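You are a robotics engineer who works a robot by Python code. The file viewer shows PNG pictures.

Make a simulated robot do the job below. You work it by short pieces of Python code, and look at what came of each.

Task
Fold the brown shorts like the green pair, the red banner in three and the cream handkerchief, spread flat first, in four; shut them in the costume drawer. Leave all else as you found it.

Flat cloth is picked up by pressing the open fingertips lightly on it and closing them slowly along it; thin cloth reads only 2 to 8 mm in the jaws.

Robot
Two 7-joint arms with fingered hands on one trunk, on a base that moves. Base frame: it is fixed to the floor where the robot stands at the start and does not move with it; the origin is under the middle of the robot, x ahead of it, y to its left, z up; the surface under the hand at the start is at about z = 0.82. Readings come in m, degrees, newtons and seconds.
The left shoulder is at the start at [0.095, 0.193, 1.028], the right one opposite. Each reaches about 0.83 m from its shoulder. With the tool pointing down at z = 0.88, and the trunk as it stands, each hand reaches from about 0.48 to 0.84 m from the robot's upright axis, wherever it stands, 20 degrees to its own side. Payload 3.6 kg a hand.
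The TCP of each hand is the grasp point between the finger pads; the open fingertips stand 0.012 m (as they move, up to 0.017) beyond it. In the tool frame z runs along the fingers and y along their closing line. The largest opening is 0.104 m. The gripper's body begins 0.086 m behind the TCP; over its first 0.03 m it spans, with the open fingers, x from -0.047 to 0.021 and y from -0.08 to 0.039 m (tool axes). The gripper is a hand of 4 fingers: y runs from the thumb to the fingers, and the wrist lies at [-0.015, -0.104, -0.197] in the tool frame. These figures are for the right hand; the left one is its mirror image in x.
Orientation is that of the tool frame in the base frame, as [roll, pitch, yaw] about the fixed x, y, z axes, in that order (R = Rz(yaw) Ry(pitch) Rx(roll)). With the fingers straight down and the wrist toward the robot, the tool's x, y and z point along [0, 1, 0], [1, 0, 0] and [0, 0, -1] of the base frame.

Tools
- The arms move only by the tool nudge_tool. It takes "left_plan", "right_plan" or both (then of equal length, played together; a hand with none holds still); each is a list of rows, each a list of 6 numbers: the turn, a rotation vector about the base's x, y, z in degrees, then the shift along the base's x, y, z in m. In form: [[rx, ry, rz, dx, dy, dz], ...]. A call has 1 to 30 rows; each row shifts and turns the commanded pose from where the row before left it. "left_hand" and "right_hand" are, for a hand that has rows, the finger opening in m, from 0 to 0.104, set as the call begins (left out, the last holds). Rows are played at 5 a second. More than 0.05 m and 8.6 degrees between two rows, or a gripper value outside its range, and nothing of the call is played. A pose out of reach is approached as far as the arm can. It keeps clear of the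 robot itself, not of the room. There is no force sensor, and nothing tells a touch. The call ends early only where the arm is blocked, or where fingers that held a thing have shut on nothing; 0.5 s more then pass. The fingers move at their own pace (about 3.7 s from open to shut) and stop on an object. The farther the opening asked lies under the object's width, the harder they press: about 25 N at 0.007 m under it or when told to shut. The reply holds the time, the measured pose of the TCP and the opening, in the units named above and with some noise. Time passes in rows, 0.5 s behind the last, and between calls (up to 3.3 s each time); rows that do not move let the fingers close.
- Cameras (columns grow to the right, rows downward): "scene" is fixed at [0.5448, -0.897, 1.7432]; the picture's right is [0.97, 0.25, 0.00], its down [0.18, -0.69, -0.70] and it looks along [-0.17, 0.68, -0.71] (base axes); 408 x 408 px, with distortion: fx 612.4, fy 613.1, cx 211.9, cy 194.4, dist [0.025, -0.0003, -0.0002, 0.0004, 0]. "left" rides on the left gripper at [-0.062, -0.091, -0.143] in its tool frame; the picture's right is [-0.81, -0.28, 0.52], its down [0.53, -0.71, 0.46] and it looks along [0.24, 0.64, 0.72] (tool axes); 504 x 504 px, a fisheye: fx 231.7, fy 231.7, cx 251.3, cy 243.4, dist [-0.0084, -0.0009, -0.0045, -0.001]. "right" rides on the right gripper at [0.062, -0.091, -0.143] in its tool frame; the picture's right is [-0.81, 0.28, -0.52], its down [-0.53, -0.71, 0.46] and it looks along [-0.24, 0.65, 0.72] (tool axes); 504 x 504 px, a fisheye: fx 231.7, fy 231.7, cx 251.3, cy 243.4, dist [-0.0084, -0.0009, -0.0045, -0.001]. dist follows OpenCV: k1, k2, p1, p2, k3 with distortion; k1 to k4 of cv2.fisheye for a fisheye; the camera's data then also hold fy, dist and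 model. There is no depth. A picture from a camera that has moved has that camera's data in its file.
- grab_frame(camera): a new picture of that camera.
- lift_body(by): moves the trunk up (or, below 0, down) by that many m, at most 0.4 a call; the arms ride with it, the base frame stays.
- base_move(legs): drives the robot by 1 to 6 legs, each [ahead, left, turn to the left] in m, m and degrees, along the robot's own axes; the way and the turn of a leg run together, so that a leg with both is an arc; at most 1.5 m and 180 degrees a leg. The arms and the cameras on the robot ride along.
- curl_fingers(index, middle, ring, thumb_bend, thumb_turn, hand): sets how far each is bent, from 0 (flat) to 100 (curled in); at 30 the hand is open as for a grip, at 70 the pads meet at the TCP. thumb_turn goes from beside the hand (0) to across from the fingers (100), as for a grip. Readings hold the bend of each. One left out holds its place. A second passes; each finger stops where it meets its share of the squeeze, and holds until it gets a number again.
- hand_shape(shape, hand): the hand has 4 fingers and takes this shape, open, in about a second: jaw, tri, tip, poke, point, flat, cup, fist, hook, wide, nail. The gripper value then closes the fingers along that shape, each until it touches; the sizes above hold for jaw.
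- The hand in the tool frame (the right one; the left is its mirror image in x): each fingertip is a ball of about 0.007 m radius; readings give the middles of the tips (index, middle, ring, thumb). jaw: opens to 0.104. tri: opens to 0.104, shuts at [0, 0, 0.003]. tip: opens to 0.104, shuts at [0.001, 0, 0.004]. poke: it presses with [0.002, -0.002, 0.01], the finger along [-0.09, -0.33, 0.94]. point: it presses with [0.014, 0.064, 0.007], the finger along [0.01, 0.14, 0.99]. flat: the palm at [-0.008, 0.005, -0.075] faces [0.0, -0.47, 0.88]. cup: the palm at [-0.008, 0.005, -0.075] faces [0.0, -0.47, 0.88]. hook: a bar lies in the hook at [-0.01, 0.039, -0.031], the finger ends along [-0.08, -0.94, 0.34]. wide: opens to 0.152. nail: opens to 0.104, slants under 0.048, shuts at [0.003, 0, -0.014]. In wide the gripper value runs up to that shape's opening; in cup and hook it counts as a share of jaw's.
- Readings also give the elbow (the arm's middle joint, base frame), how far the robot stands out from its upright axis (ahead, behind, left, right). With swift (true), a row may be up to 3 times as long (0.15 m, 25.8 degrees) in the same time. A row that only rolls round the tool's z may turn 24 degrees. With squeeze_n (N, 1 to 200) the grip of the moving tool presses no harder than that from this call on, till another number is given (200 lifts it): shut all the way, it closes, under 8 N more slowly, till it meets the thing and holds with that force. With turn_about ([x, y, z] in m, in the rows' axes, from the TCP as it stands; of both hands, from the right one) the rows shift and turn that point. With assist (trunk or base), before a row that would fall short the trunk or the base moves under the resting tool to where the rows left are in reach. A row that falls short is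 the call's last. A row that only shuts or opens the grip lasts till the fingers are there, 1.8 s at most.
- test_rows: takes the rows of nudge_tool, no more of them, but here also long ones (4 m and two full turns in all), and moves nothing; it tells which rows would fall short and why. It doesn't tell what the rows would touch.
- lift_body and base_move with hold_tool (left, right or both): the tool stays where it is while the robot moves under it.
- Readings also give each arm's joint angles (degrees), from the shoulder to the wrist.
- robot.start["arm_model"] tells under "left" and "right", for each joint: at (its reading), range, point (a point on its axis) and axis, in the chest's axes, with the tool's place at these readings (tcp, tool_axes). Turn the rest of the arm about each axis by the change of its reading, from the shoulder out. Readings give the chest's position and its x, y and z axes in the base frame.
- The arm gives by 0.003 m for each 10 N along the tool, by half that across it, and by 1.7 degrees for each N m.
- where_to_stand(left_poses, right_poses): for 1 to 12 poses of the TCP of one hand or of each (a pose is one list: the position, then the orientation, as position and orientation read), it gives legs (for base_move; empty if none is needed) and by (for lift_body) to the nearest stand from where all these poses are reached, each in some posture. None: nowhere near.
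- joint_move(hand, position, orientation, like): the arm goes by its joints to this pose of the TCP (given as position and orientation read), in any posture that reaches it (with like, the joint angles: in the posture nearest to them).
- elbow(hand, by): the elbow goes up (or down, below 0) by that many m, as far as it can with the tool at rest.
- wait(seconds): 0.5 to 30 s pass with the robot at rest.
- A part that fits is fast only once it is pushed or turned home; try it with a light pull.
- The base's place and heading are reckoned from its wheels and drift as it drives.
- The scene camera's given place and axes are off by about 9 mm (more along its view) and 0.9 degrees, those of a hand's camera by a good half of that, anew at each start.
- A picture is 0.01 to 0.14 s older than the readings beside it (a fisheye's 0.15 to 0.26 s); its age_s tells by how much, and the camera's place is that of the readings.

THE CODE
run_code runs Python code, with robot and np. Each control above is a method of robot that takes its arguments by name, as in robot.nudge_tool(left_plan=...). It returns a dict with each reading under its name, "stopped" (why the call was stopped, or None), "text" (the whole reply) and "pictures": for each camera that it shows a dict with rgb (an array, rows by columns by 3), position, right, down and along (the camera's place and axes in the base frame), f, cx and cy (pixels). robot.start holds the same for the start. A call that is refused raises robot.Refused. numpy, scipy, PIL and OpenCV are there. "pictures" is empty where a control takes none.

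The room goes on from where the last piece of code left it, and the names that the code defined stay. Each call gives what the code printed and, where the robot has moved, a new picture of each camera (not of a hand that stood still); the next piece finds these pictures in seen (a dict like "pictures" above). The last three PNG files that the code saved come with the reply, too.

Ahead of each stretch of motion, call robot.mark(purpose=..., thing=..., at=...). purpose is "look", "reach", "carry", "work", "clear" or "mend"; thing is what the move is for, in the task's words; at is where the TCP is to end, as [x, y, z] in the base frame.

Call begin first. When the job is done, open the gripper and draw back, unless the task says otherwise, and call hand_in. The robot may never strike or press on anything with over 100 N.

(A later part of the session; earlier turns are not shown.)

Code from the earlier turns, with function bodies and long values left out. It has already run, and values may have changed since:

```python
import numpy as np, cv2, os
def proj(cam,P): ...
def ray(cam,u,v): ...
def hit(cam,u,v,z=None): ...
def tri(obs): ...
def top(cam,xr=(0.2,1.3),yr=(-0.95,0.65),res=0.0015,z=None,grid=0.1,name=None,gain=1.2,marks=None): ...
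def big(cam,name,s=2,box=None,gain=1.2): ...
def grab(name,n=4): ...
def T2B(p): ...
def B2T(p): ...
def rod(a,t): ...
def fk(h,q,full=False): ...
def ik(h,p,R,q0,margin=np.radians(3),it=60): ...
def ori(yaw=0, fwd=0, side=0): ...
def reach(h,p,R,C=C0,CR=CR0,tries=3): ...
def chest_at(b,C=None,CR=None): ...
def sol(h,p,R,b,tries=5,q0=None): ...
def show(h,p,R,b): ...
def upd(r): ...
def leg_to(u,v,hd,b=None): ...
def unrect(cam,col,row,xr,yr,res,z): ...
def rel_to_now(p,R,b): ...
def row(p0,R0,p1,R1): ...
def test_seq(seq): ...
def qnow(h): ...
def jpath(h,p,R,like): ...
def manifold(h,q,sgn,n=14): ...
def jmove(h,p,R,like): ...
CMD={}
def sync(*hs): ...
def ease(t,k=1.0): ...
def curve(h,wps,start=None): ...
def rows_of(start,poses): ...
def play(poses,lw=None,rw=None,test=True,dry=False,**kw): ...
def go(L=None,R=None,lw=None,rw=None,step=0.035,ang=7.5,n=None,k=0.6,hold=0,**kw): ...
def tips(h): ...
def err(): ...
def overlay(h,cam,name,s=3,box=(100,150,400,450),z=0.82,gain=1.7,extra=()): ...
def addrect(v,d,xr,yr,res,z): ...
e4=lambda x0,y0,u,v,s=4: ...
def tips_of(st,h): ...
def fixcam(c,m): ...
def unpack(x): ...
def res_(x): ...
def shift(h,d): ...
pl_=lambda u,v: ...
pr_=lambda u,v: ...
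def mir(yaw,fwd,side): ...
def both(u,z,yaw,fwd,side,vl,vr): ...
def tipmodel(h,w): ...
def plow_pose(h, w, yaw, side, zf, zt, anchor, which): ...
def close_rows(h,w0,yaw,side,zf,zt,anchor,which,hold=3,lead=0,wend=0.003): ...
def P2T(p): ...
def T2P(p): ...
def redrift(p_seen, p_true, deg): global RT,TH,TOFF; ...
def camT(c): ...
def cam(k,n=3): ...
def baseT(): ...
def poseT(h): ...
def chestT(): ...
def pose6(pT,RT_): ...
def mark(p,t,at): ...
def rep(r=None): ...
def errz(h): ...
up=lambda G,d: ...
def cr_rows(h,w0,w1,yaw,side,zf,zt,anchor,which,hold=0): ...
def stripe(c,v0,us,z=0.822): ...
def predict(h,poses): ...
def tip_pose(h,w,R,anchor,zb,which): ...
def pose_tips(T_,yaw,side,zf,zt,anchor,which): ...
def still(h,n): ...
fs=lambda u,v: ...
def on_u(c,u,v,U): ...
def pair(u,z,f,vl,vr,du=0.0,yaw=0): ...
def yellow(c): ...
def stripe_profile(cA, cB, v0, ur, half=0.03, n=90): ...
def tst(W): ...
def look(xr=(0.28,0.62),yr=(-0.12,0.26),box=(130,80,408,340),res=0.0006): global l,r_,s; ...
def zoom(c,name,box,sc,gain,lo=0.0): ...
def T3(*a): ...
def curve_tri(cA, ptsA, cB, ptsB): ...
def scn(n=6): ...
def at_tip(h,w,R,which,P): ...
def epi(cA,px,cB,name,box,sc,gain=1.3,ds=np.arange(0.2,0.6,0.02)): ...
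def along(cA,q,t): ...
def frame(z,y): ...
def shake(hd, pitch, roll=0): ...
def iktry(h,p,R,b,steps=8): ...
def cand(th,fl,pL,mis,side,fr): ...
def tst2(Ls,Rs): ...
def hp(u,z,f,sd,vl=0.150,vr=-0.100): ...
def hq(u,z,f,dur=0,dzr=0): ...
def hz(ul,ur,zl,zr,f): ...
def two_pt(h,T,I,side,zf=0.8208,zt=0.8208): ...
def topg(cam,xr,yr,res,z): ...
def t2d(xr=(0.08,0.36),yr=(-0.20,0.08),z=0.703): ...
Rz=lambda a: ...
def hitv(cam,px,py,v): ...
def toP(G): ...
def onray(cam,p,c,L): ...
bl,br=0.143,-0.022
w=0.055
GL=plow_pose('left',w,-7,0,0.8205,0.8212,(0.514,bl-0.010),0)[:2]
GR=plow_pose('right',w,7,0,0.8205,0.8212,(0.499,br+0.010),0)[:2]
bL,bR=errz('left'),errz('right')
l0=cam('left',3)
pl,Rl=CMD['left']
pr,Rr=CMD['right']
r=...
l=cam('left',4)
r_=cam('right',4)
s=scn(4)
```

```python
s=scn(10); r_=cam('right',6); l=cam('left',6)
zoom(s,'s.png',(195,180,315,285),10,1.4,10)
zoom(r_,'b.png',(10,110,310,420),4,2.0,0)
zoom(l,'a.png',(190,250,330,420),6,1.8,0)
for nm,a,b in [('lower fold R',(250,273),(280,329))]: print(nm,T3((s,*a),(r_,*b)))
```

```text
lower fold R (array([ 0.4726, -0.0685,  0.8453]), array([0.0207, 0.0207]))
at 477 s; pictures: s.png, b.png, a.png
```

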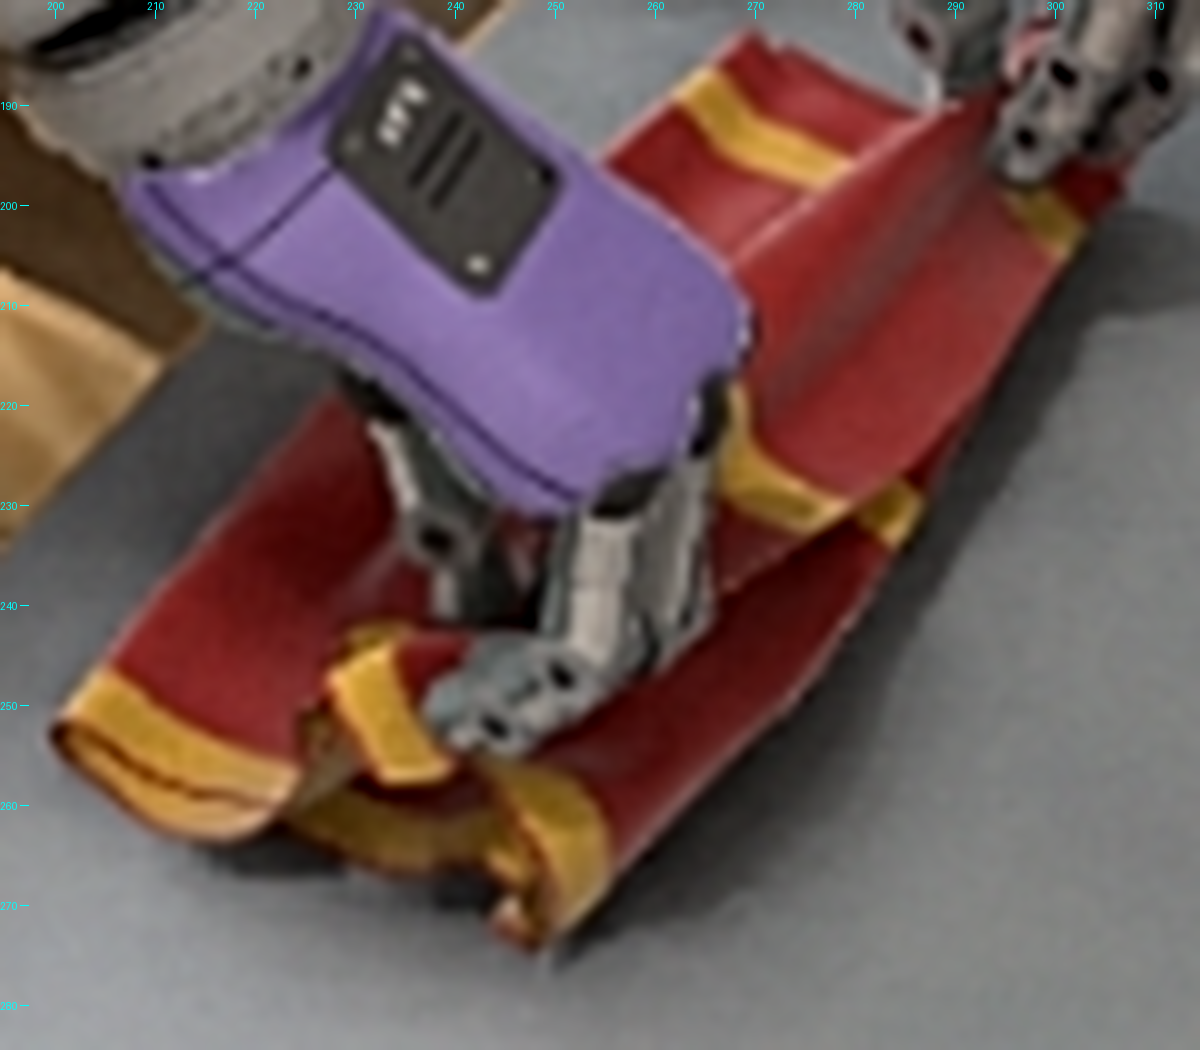

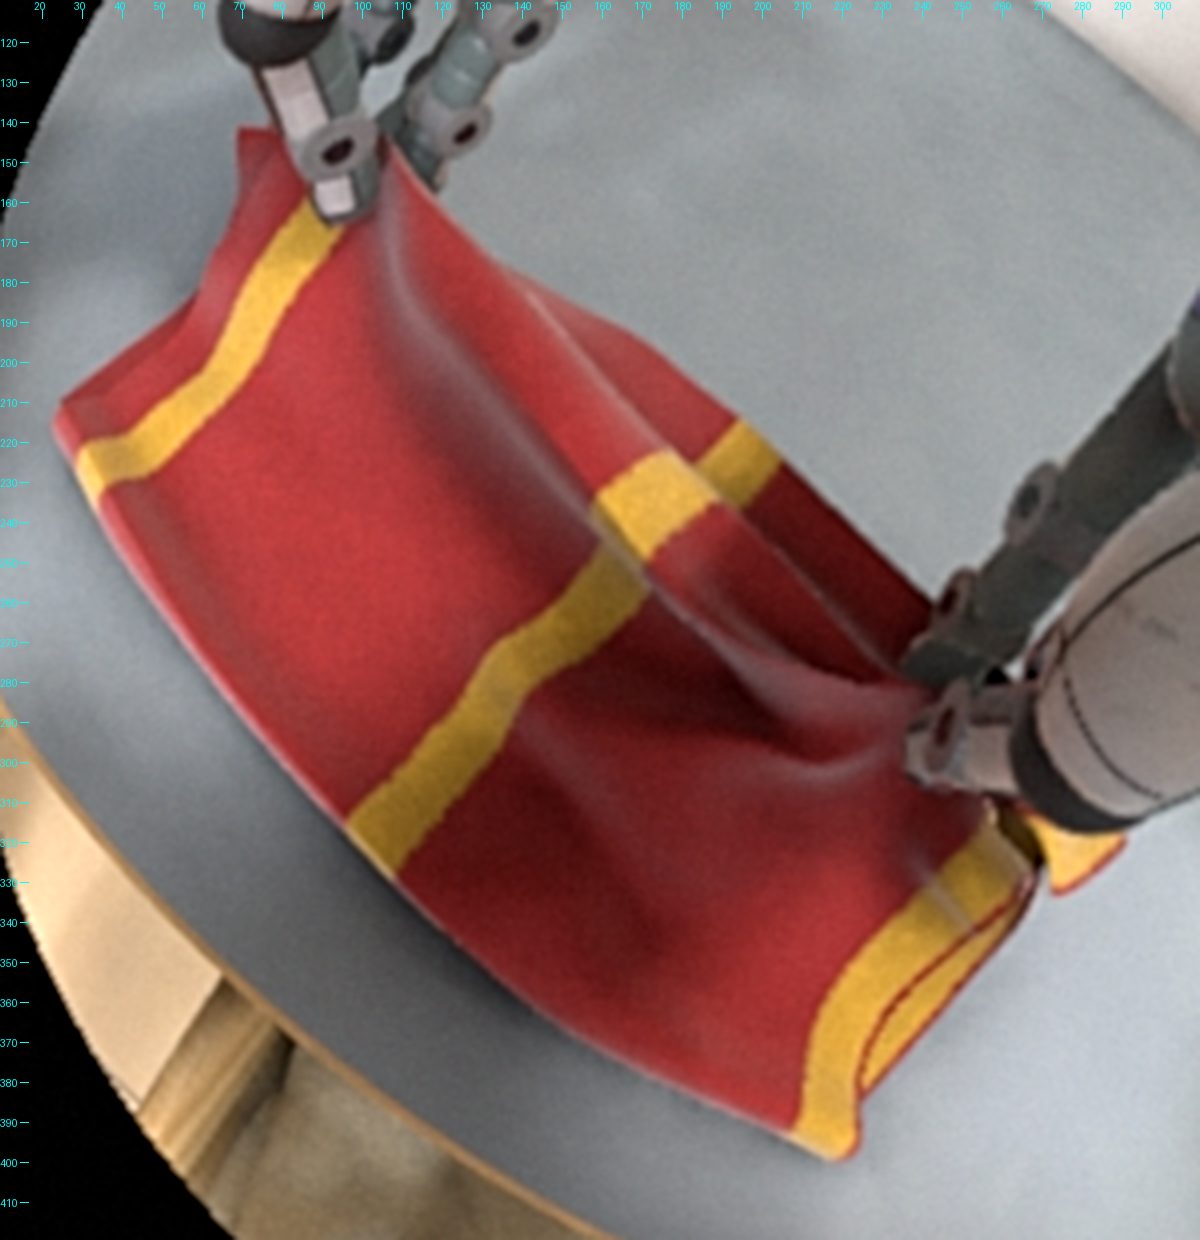

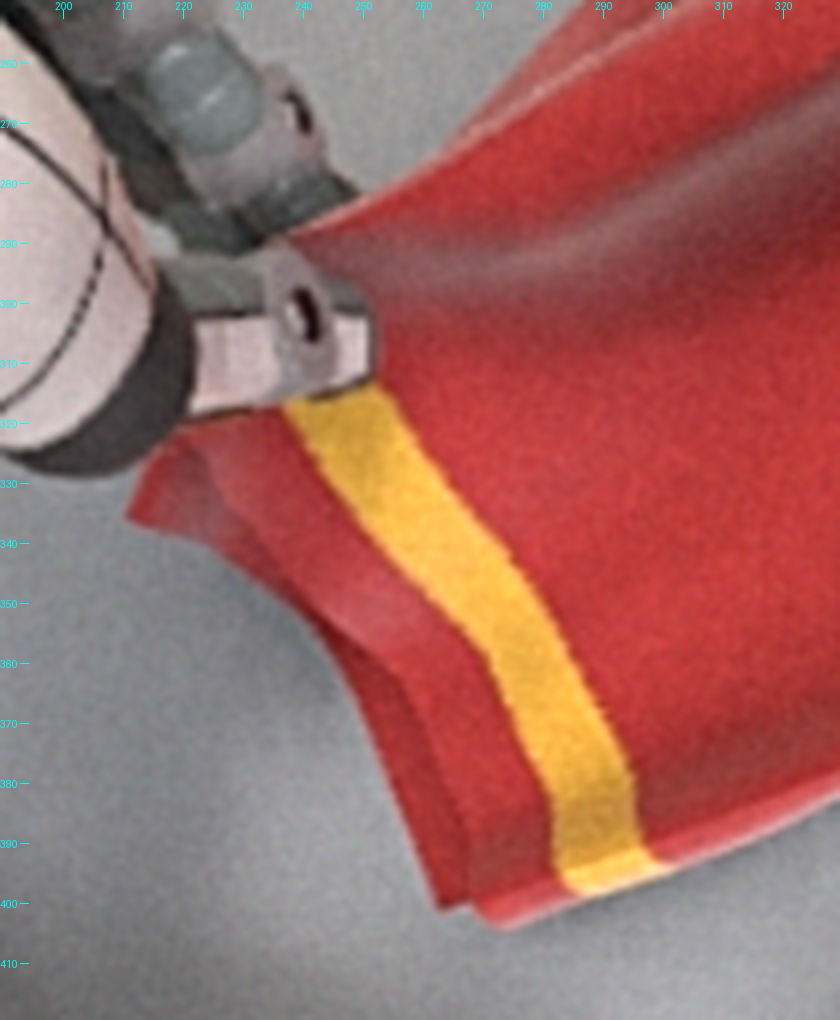

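```python
def hitv(cam,px,py,v):
    a=hit(cam,px,py,0.82); b=hit(cam,px,py,0.88); t=(v-a[1])/(b[1]-a[1]); return a+t*(b-a)
print([np.round(proj(s,t),1) for t in tips('right')],np.round(tips('right'),3))
for nm,p in [('near fold',(200,253)),('mid low',(214,263)),('mid up',(223,260)),('mid up2',(225,252)),('ridge',(228,248)),('flap',(233,257)),('mid far',(243,256)),('mid far2',(249,267)),('lowfold',(248,274)),('hammock',(234,266)),('hammock near',(224,262)),('hammock far',(243,265))]:
    print(nm,np.round(hitv(s,*p,-0.052),3),np.round(hitv(s,*p,-0.062),3))
print(T3((s,200,253),(r_,220,399)),T3((s,233,257),(r_,290,319)),T3((s,228,248),(r_,273,333)),T3((s,222,259),(r_,266,332)))
```

```text
[array([248. , 240.3]), array([242. , 247.4]), array([238.2, 250.9]), array([240., 240.])] [[ 0.457 -0.015  0.878]
 [ 0.457 -0.035  0.878]
 [ 0.458 -0.049  0.882]
 [ 0.445 -0.022  0.878]]
near fold [ 0.373 -0.052  0.821] [ 0.381 -0.062  0.836]
mid low [ 0.406 -0.052  0.813] [ 0.413 -0.062  0.828]
mid up [ 0.427 -0.052  0.837] [ 0.433 -0.062  0.852]
mid up2 [ 0.431 -0.052  0.864] [ 0.437 -0.062  0.878]
ridge [ 0.437 -0.052  0.88 ] [ 0.444 -0.062  0.894]
flap [ 0.449 -0.052  0.861] [ 0.455 -0.062  0.876]
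mid far [ 0.47  -0.052  0.879] [ 0.476 -0.062  0.893]
mid far2 [ 0.484 -0.052  0.857] [ 0.489 -0.062  0.871]
lowfold [ 0.483 -0.052  0.835] [ 0.488 -0.062  0.85 ]
hammock [ 0.452 -0.052  0.836] [ 0.458 -0.062  0.851]
hammock near [ 0.429 -0.052  0.833] [ 0.436 -0.062  0.848]
hammock far [ 0.471 -0.052  0.853] [ 0.477 -0.062  0.868]
(array([ 0.375 , -0.0591,  0.83  ]), array([0.0028, 0.0028])) (array([ 0.453 , -0.0647,  0.8766]), array([0.0031, 0.0031])) (array([ 0.4337, -0.0534,  0.8779]), array([0.0039, 0.0039])) (array([ 0.4354, -0.0625,  0.8572]), array([0.0034, 0.0034]))
at 477 s; pictures: none, as the robot has not moved
```

```python
mark('mend','red banner',(pl+pr)/2)
dz=np.array([0,0,0.0012])
r=go(L=[(pl+dz,Rl)],R=[(pr+dz,Rr)],step=0.012); err()
r=play({'left':[(pl+dz*0.5,Rl)]*10,'right':[(pr+dz*0.4,Rr)]*10},lw=0.052,rw=0.05); err()
if r.get('stopped'): print('stopped')
l=cam('left',4); r_=cam('right',4); s=scn(6)
zoom(s,'s.png',(175,170,335,300),7,1.3,10)
big(l,'a.png',3,box=(150,120,504,490),gain=1.6)
big(r_,'b.png',3,box=(0,100,354,490),gain=1.8)
```

```text
left err [-0.5 -1.   2.6] rot [-0.  -0.1 -0.3] w 0.0 bend [70.0, 70.0, 71.0, 68.0, 100.0] tipz [0.8248 0.8245 0.8272 0.8246]
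right err [-0.6  0.2  2.7] rot [ 0.1 -0.3  0.1] w 0.0 bend [70.0, 71.0, 72.0, 70.0, 100.0] tipz [0.8252 0.8251 0.8292 0.8248]
left err [-0.  -0.4  0.4] rot [-0.  -0.  -0.3] w 0.0354 bend [56.0, 53.0, 59.0, 60.0, 100.0] tipz [0.8227 0.8236 0.8259 0.8229]
right err [-0.  -0.5  1.3] rot [ 0.  -0.3  0.1] w 0.0326 bend [57.0, 55.0, 60.0, 61.0, 100.0] tipz [0.8233 0.8232 0.8265 0.8249]
at 482 s; pictures: scene, right, left, s.png, a.png, b.png
```

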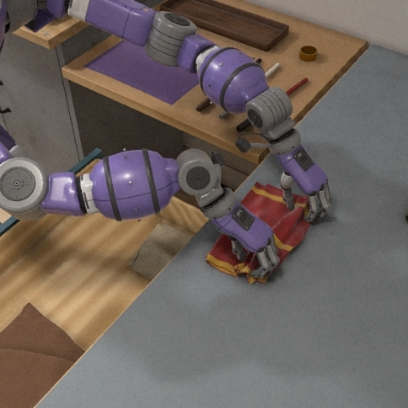

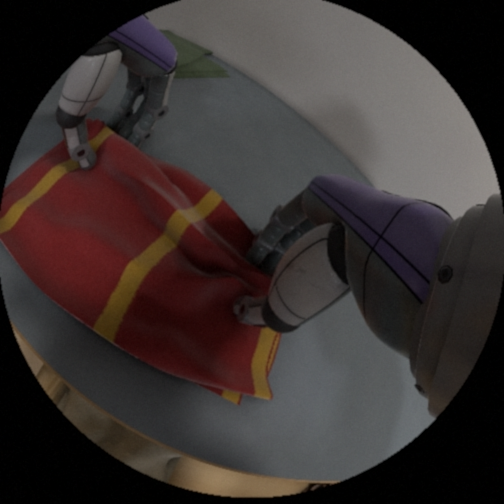

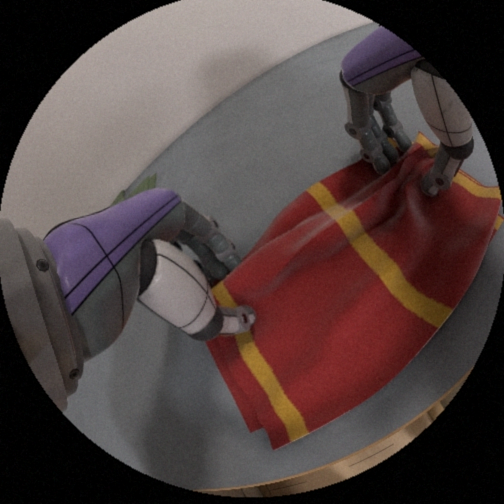

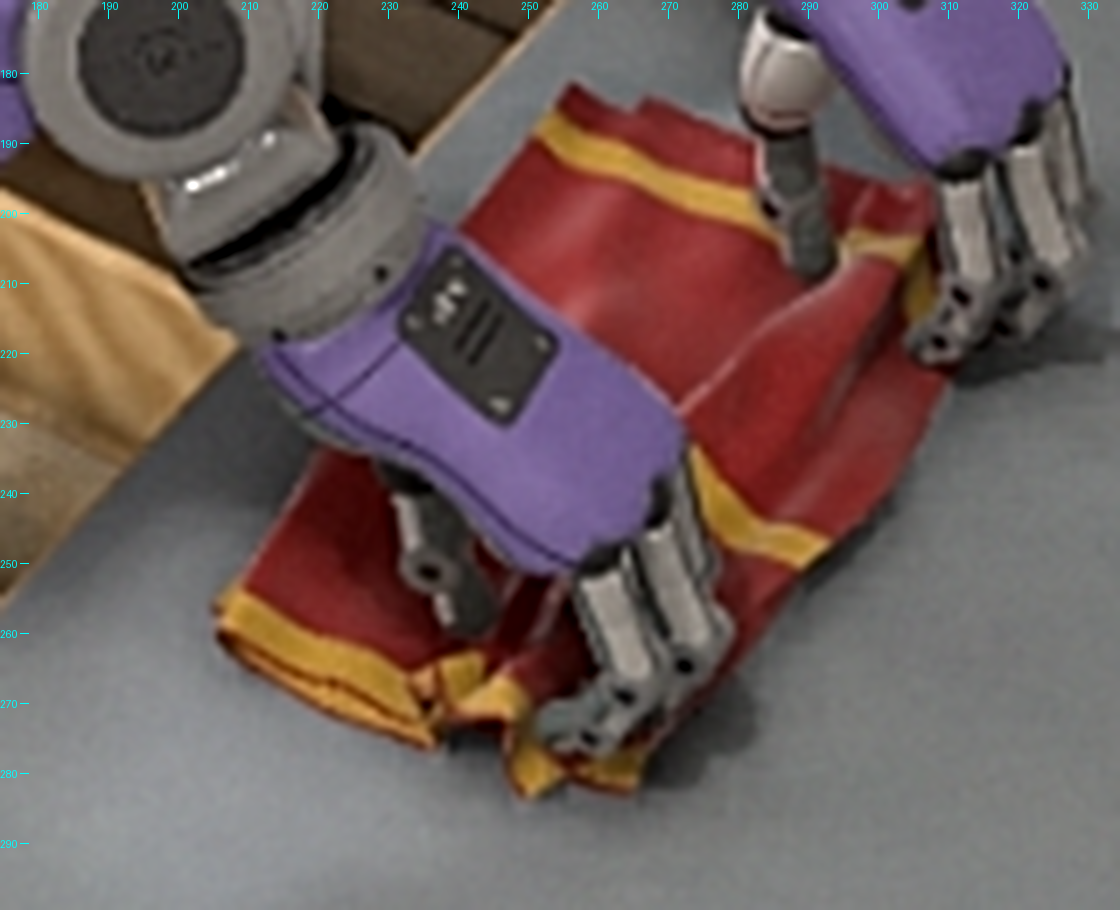

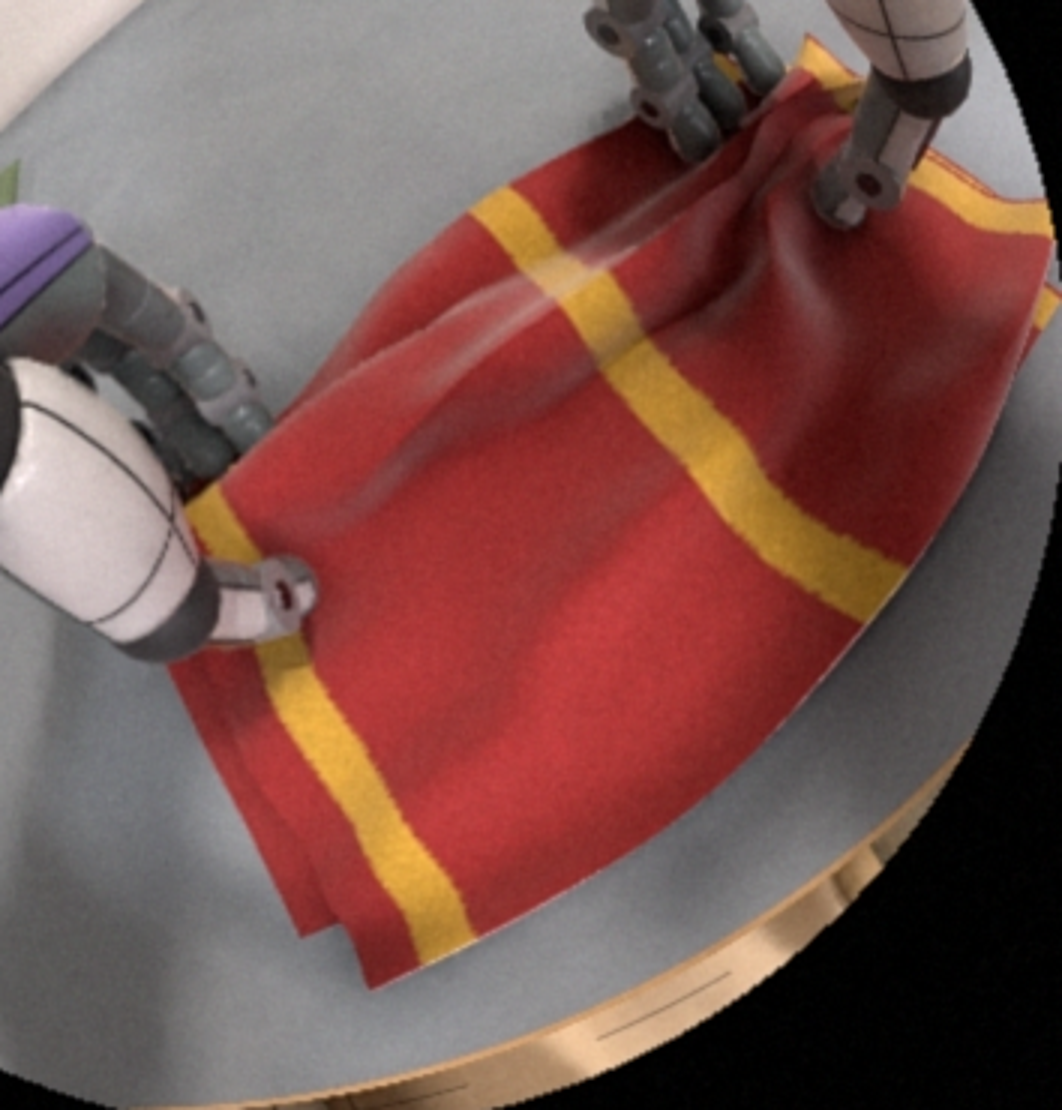

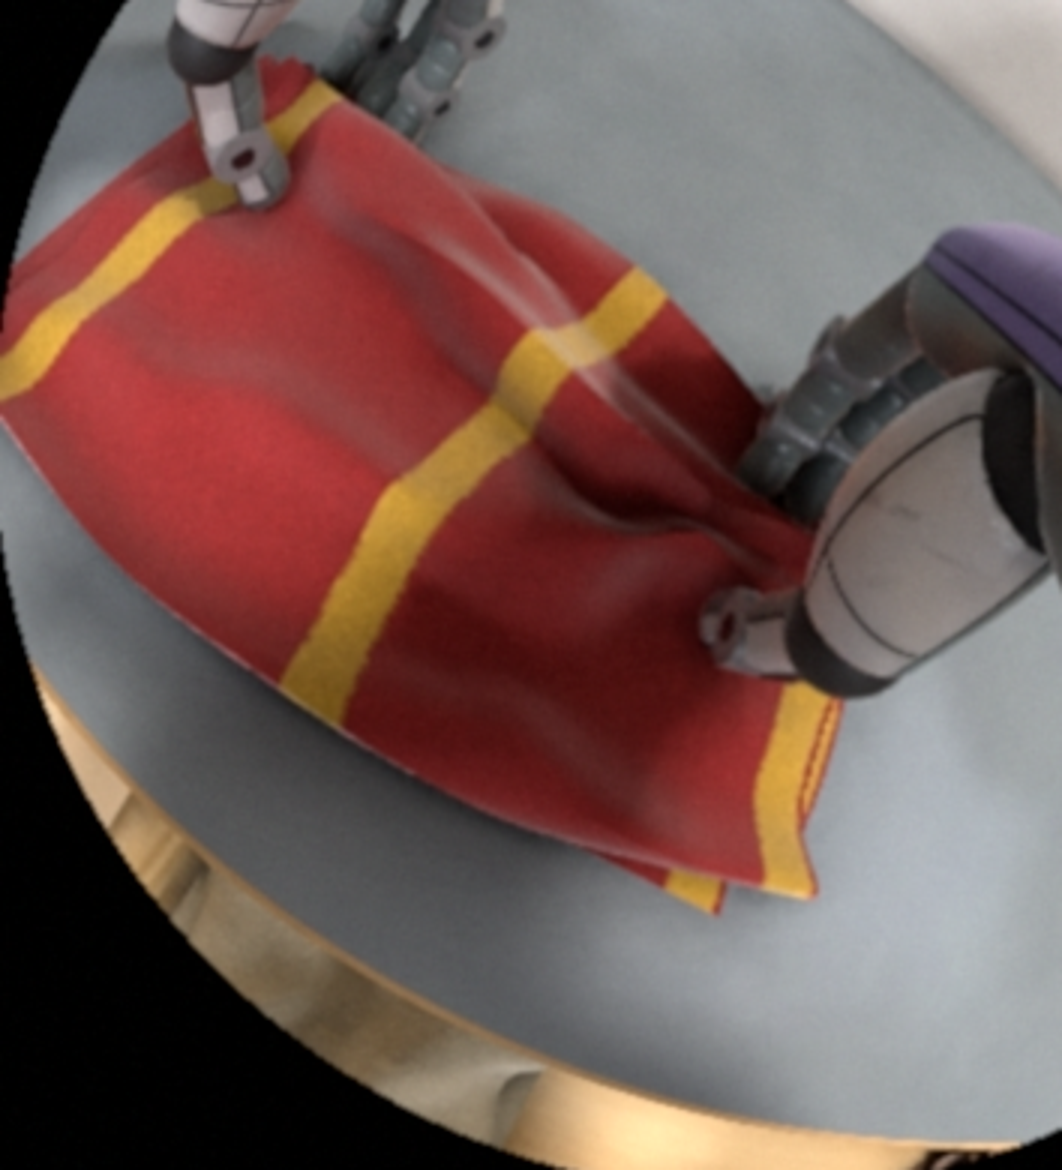

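```python
r=play({'left':[(pl+dz*0.3,Rl)]*5,'right':[(pr+dz*0.4,Rr)]*5},lw=0.075,rw=0.075); err()
print(np.round(tips('left'),3),np.round(tips('right'),3))
l=cam('left',4); r_=cam('right',4); s=scn(6)
zoom(s,'s.png',(175,170,335,300),7,1.3,10)
big(l,'a.png',3,box=(150,120,504,490),gain=1.6)
big(r_,'b.png',3,box=(0,100,354,490),gain=1.8)
```

```text
left err [-0.4 -0.3  0.5] rot [ 0.   0.1 -0.3] w 0.0765 bend [41.0, 41.0, 41.0, 41.0, 99.0] tipz [0.8219 0.8227 0.8267 0.8225]
right err [-0.2 -0.5  1. ] rot [ 0.  -0.2  0.1] w 0.0467 bend [54.0, 51.0, 56.0, 51.0, 100.0] tipz [0.8227 0.8231 0.8267 0.8236]
[[0.523 0.132 0.829]
 [0.524 0.149 0.83 ]
 [0.528 0.165 0.834]
 [0.434 0.149 0.829]] [[ 0.492 -0.013  0.83 ]
 [ 0.496 -0.03   0.83 ]
 [ 0.495 -0.047  0.834]
 [ 0.434 -0.026  0.831]]
at 484 s; pictures: scene, right, left, s.png, a.png, b.png
```

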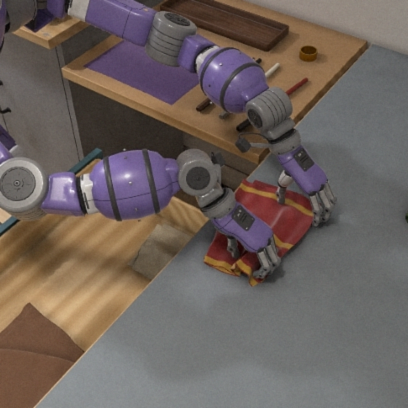

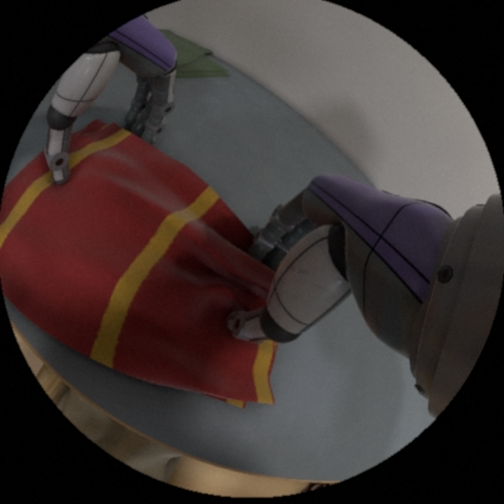

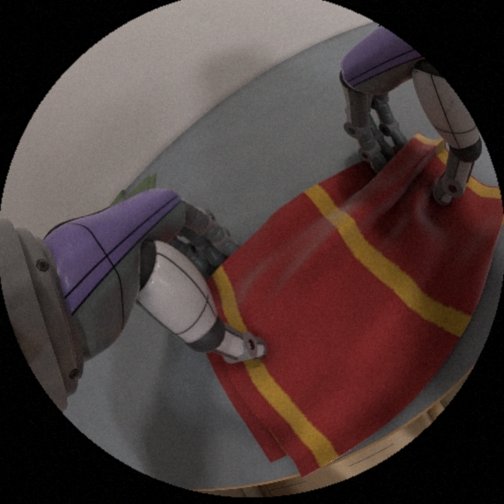

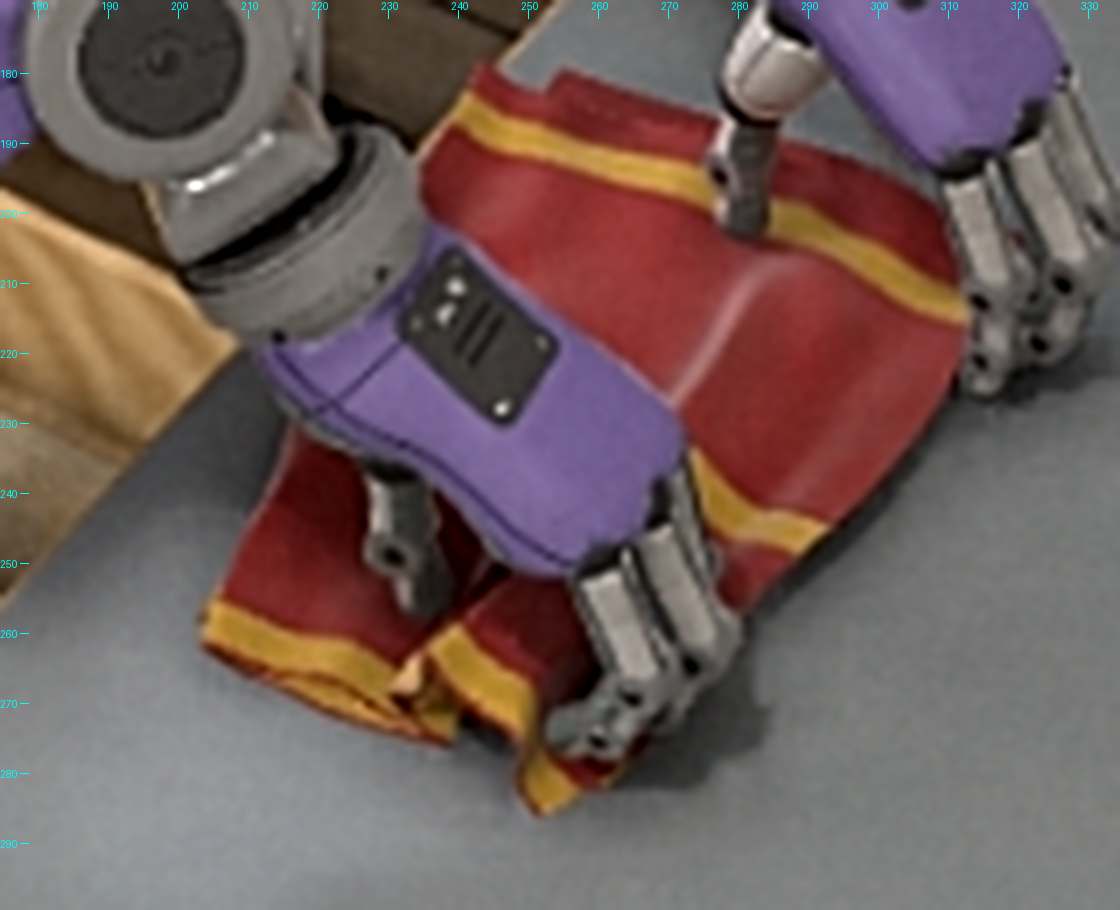

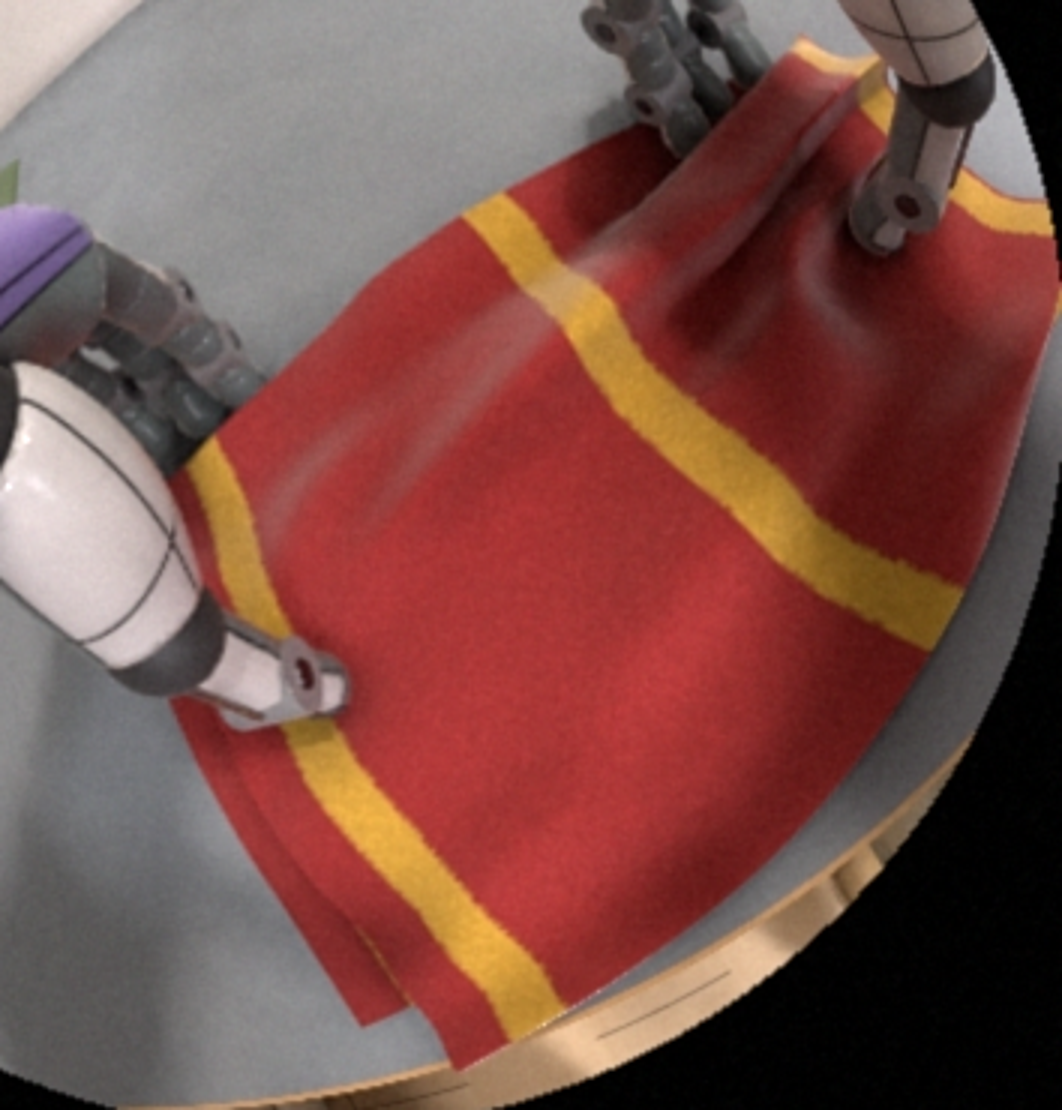

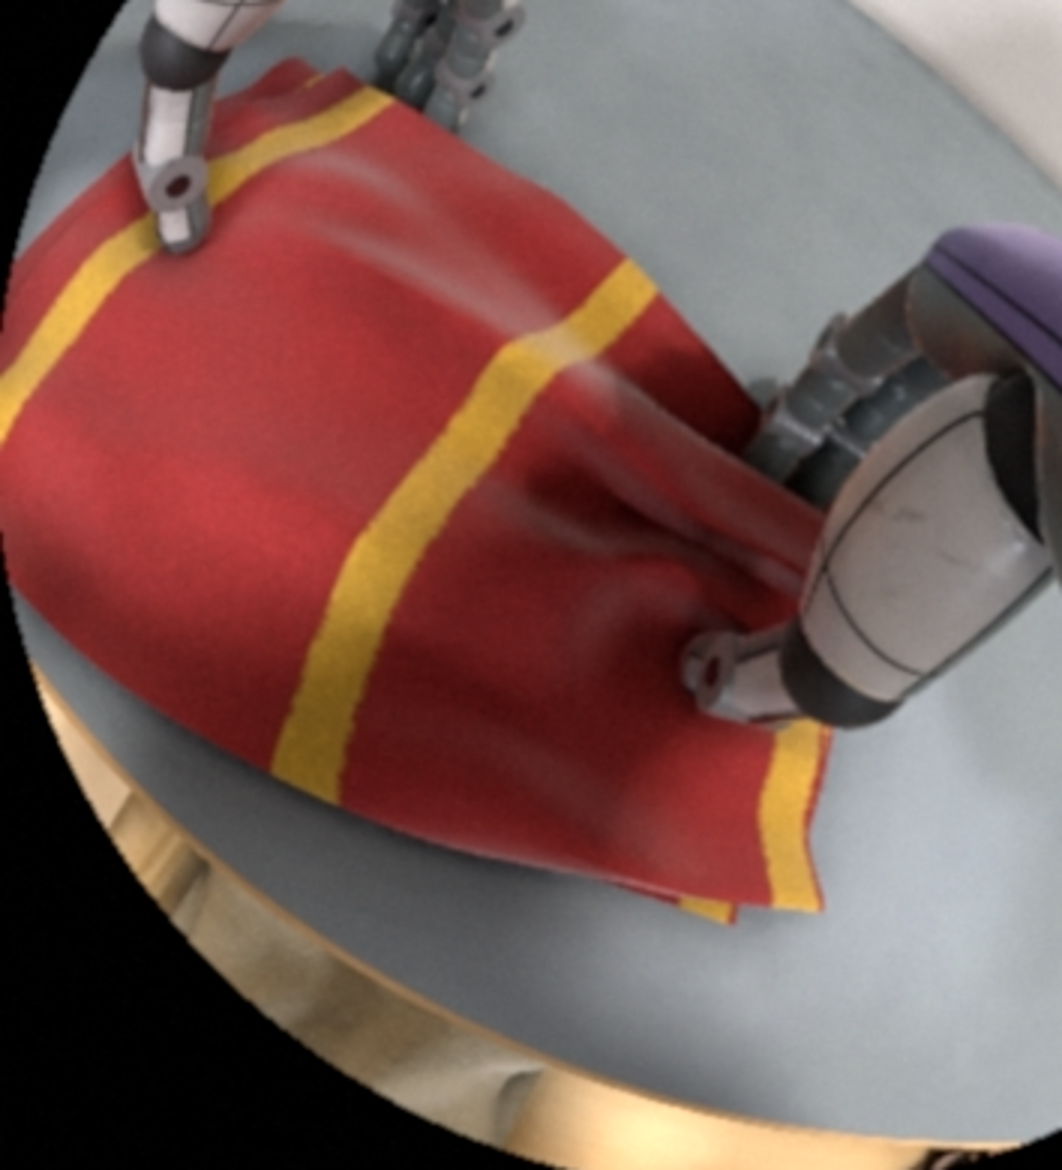

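```python
r=play({'right':[(pr+dz*1.0,Rr)]*5},rw=0.08); err()
print(np.round(tips('right'),3))
l=cam('left',4); r_=cam('right',4); s=scn(6)
zoom(s,'s.png',(175,170,335,300),7,1.3,10)
big(l,'a.png',3,box=(150,120,504,490),gain=1.6)
big(r_,'b.png',3,box=(0,100,354,490),gain=1.8)
```

```text
left err [-0.2 -0.3  0.4] rot [ 0.   0.1 -0.3] w 0.0758 bend [41.0, 41.0, 41.0, 41.0, 99.0] tipz [0.8218 0.8226 0.8266 0.8224]
right err [-0.1 -0.5  0.3] rot [ 0.  -0.2  0.1] w 0.0554 bend [49.0, 46.0, 51.0, 50.0, 100.0] tipz [0.8234 0.8226 0.8259 0.8227]
[[ 0.498 -0.012  0.83 ]
 [ 0.503 -0.029  0.83 ]
 [ 0.499 -0.046  0.833]
 [ 0.432 -0.027  0.83 ]]
at 487 s; pictures: scene, right, s.png, a.png, b.png
```

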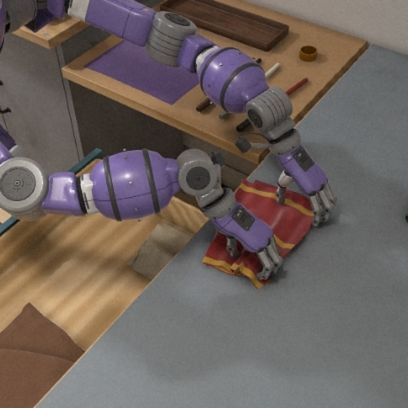

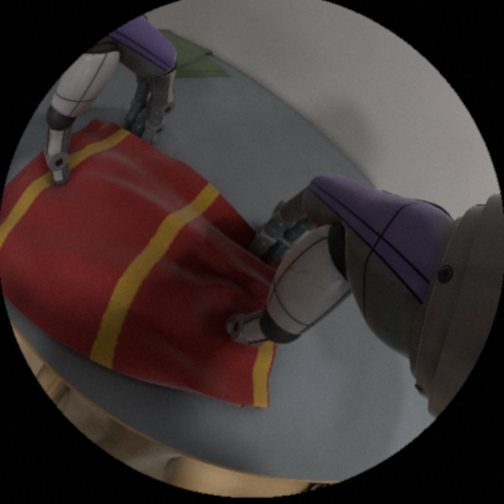

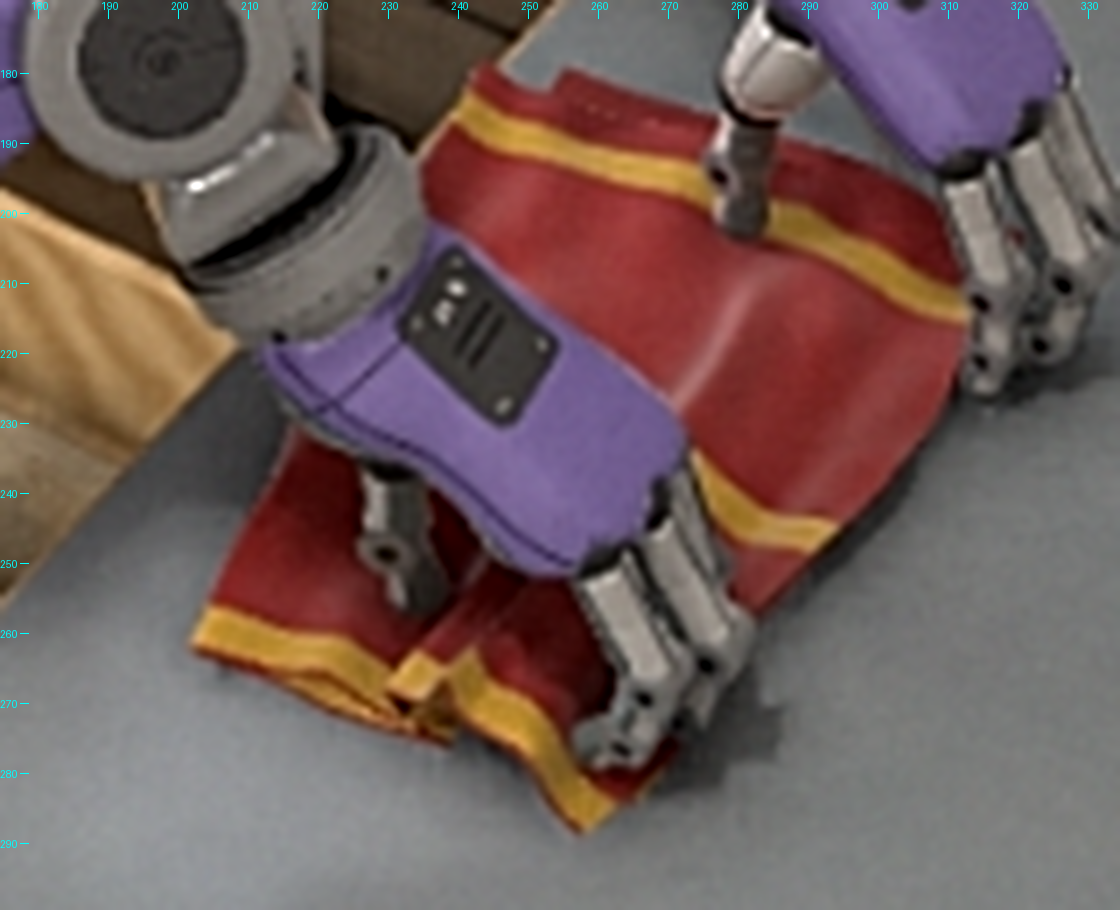

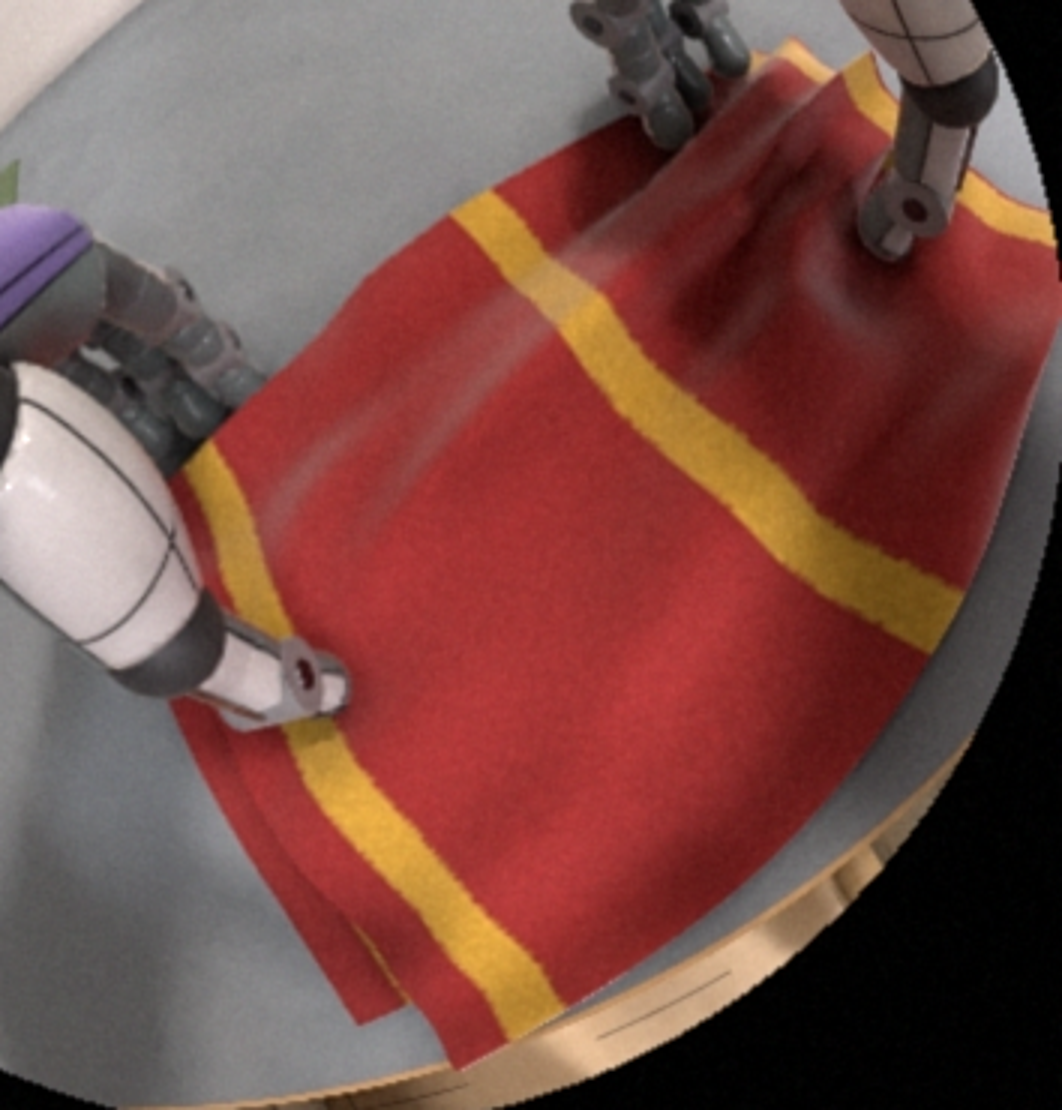

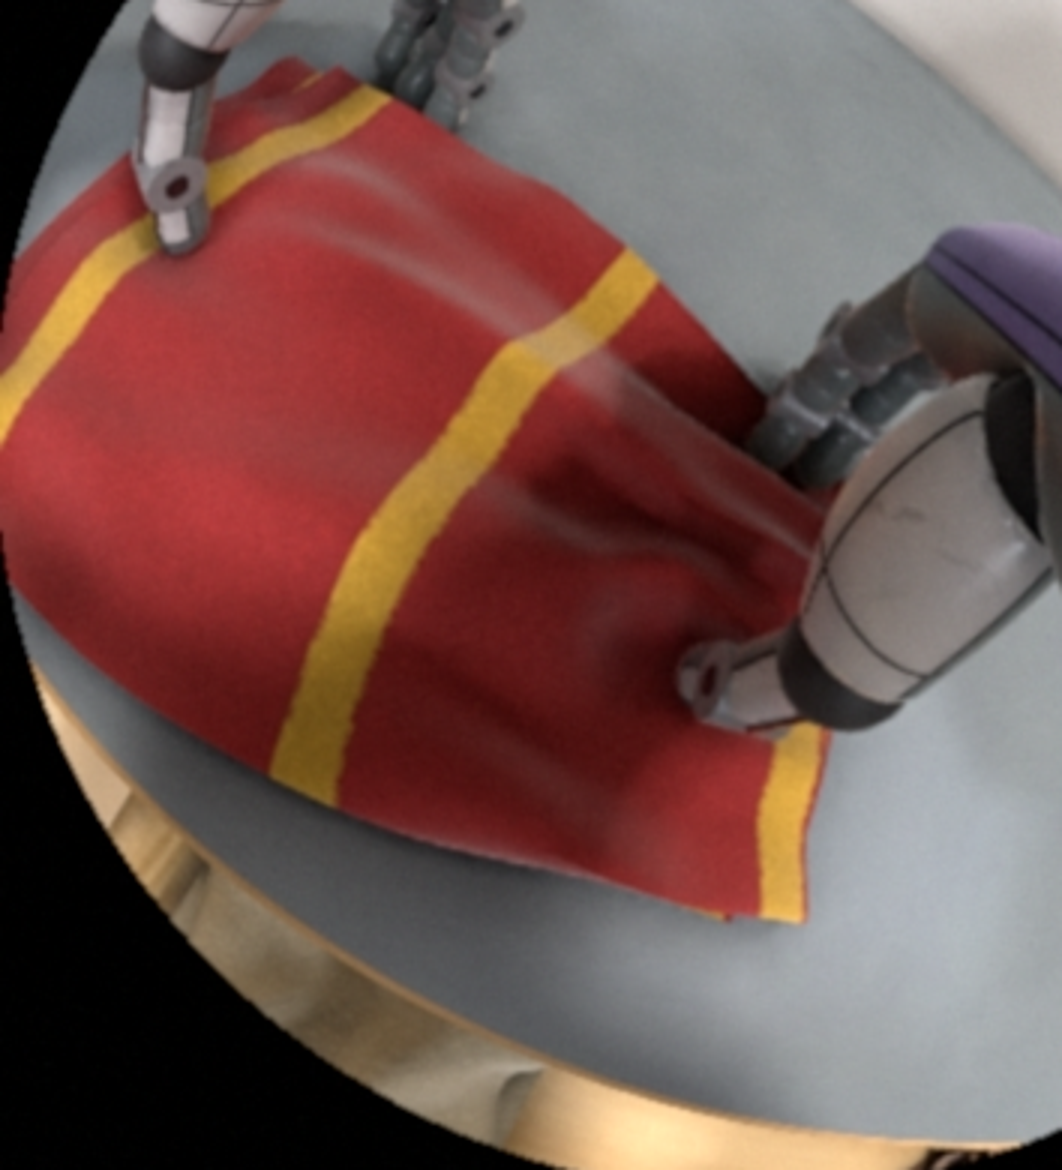

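```python
r=play({'right':[(pr+dz*2.2,Rr)]*4}); err()
print(np.round(tips('right'),3))
l=cam('left',4); r_=cam('right',4); s=scn(8)
zoom(s,'s.png',(190,230,300,300),10,1.4,10)
big(l,'a.png',3,box=(150,120,504,490),gain=1.6)
big(r_,'b.png',3,box=(0,100,354,490),gain=1.8)
```

```text
left err [-0.1 -0.4  0.4] rot [ 0.   0.1 -0.3] w 0.0758 bend [41.0, 41.0, 41.0, 41.0, 99.0] tipz [0.8218 0.8226 0.8266 0.8224]
right err [-0.2 -0.6 -0.2] rot [ 0.  -0.2  0.1] w 0.0531 bend [50.0, 48.0, 53.0, 50.0, 100.0] tipz [0.8243 0.8245 0.8269 0.8236]
[[ 0.498 -0.013  0.831]
 [ 0.501 -0.03   0.832]
 [ 0.498 -0.045  0.834]
 [ 0.432 -0.027  0.831]]
at 488 s; pictures: scene, s.png, a.png, b.png
```

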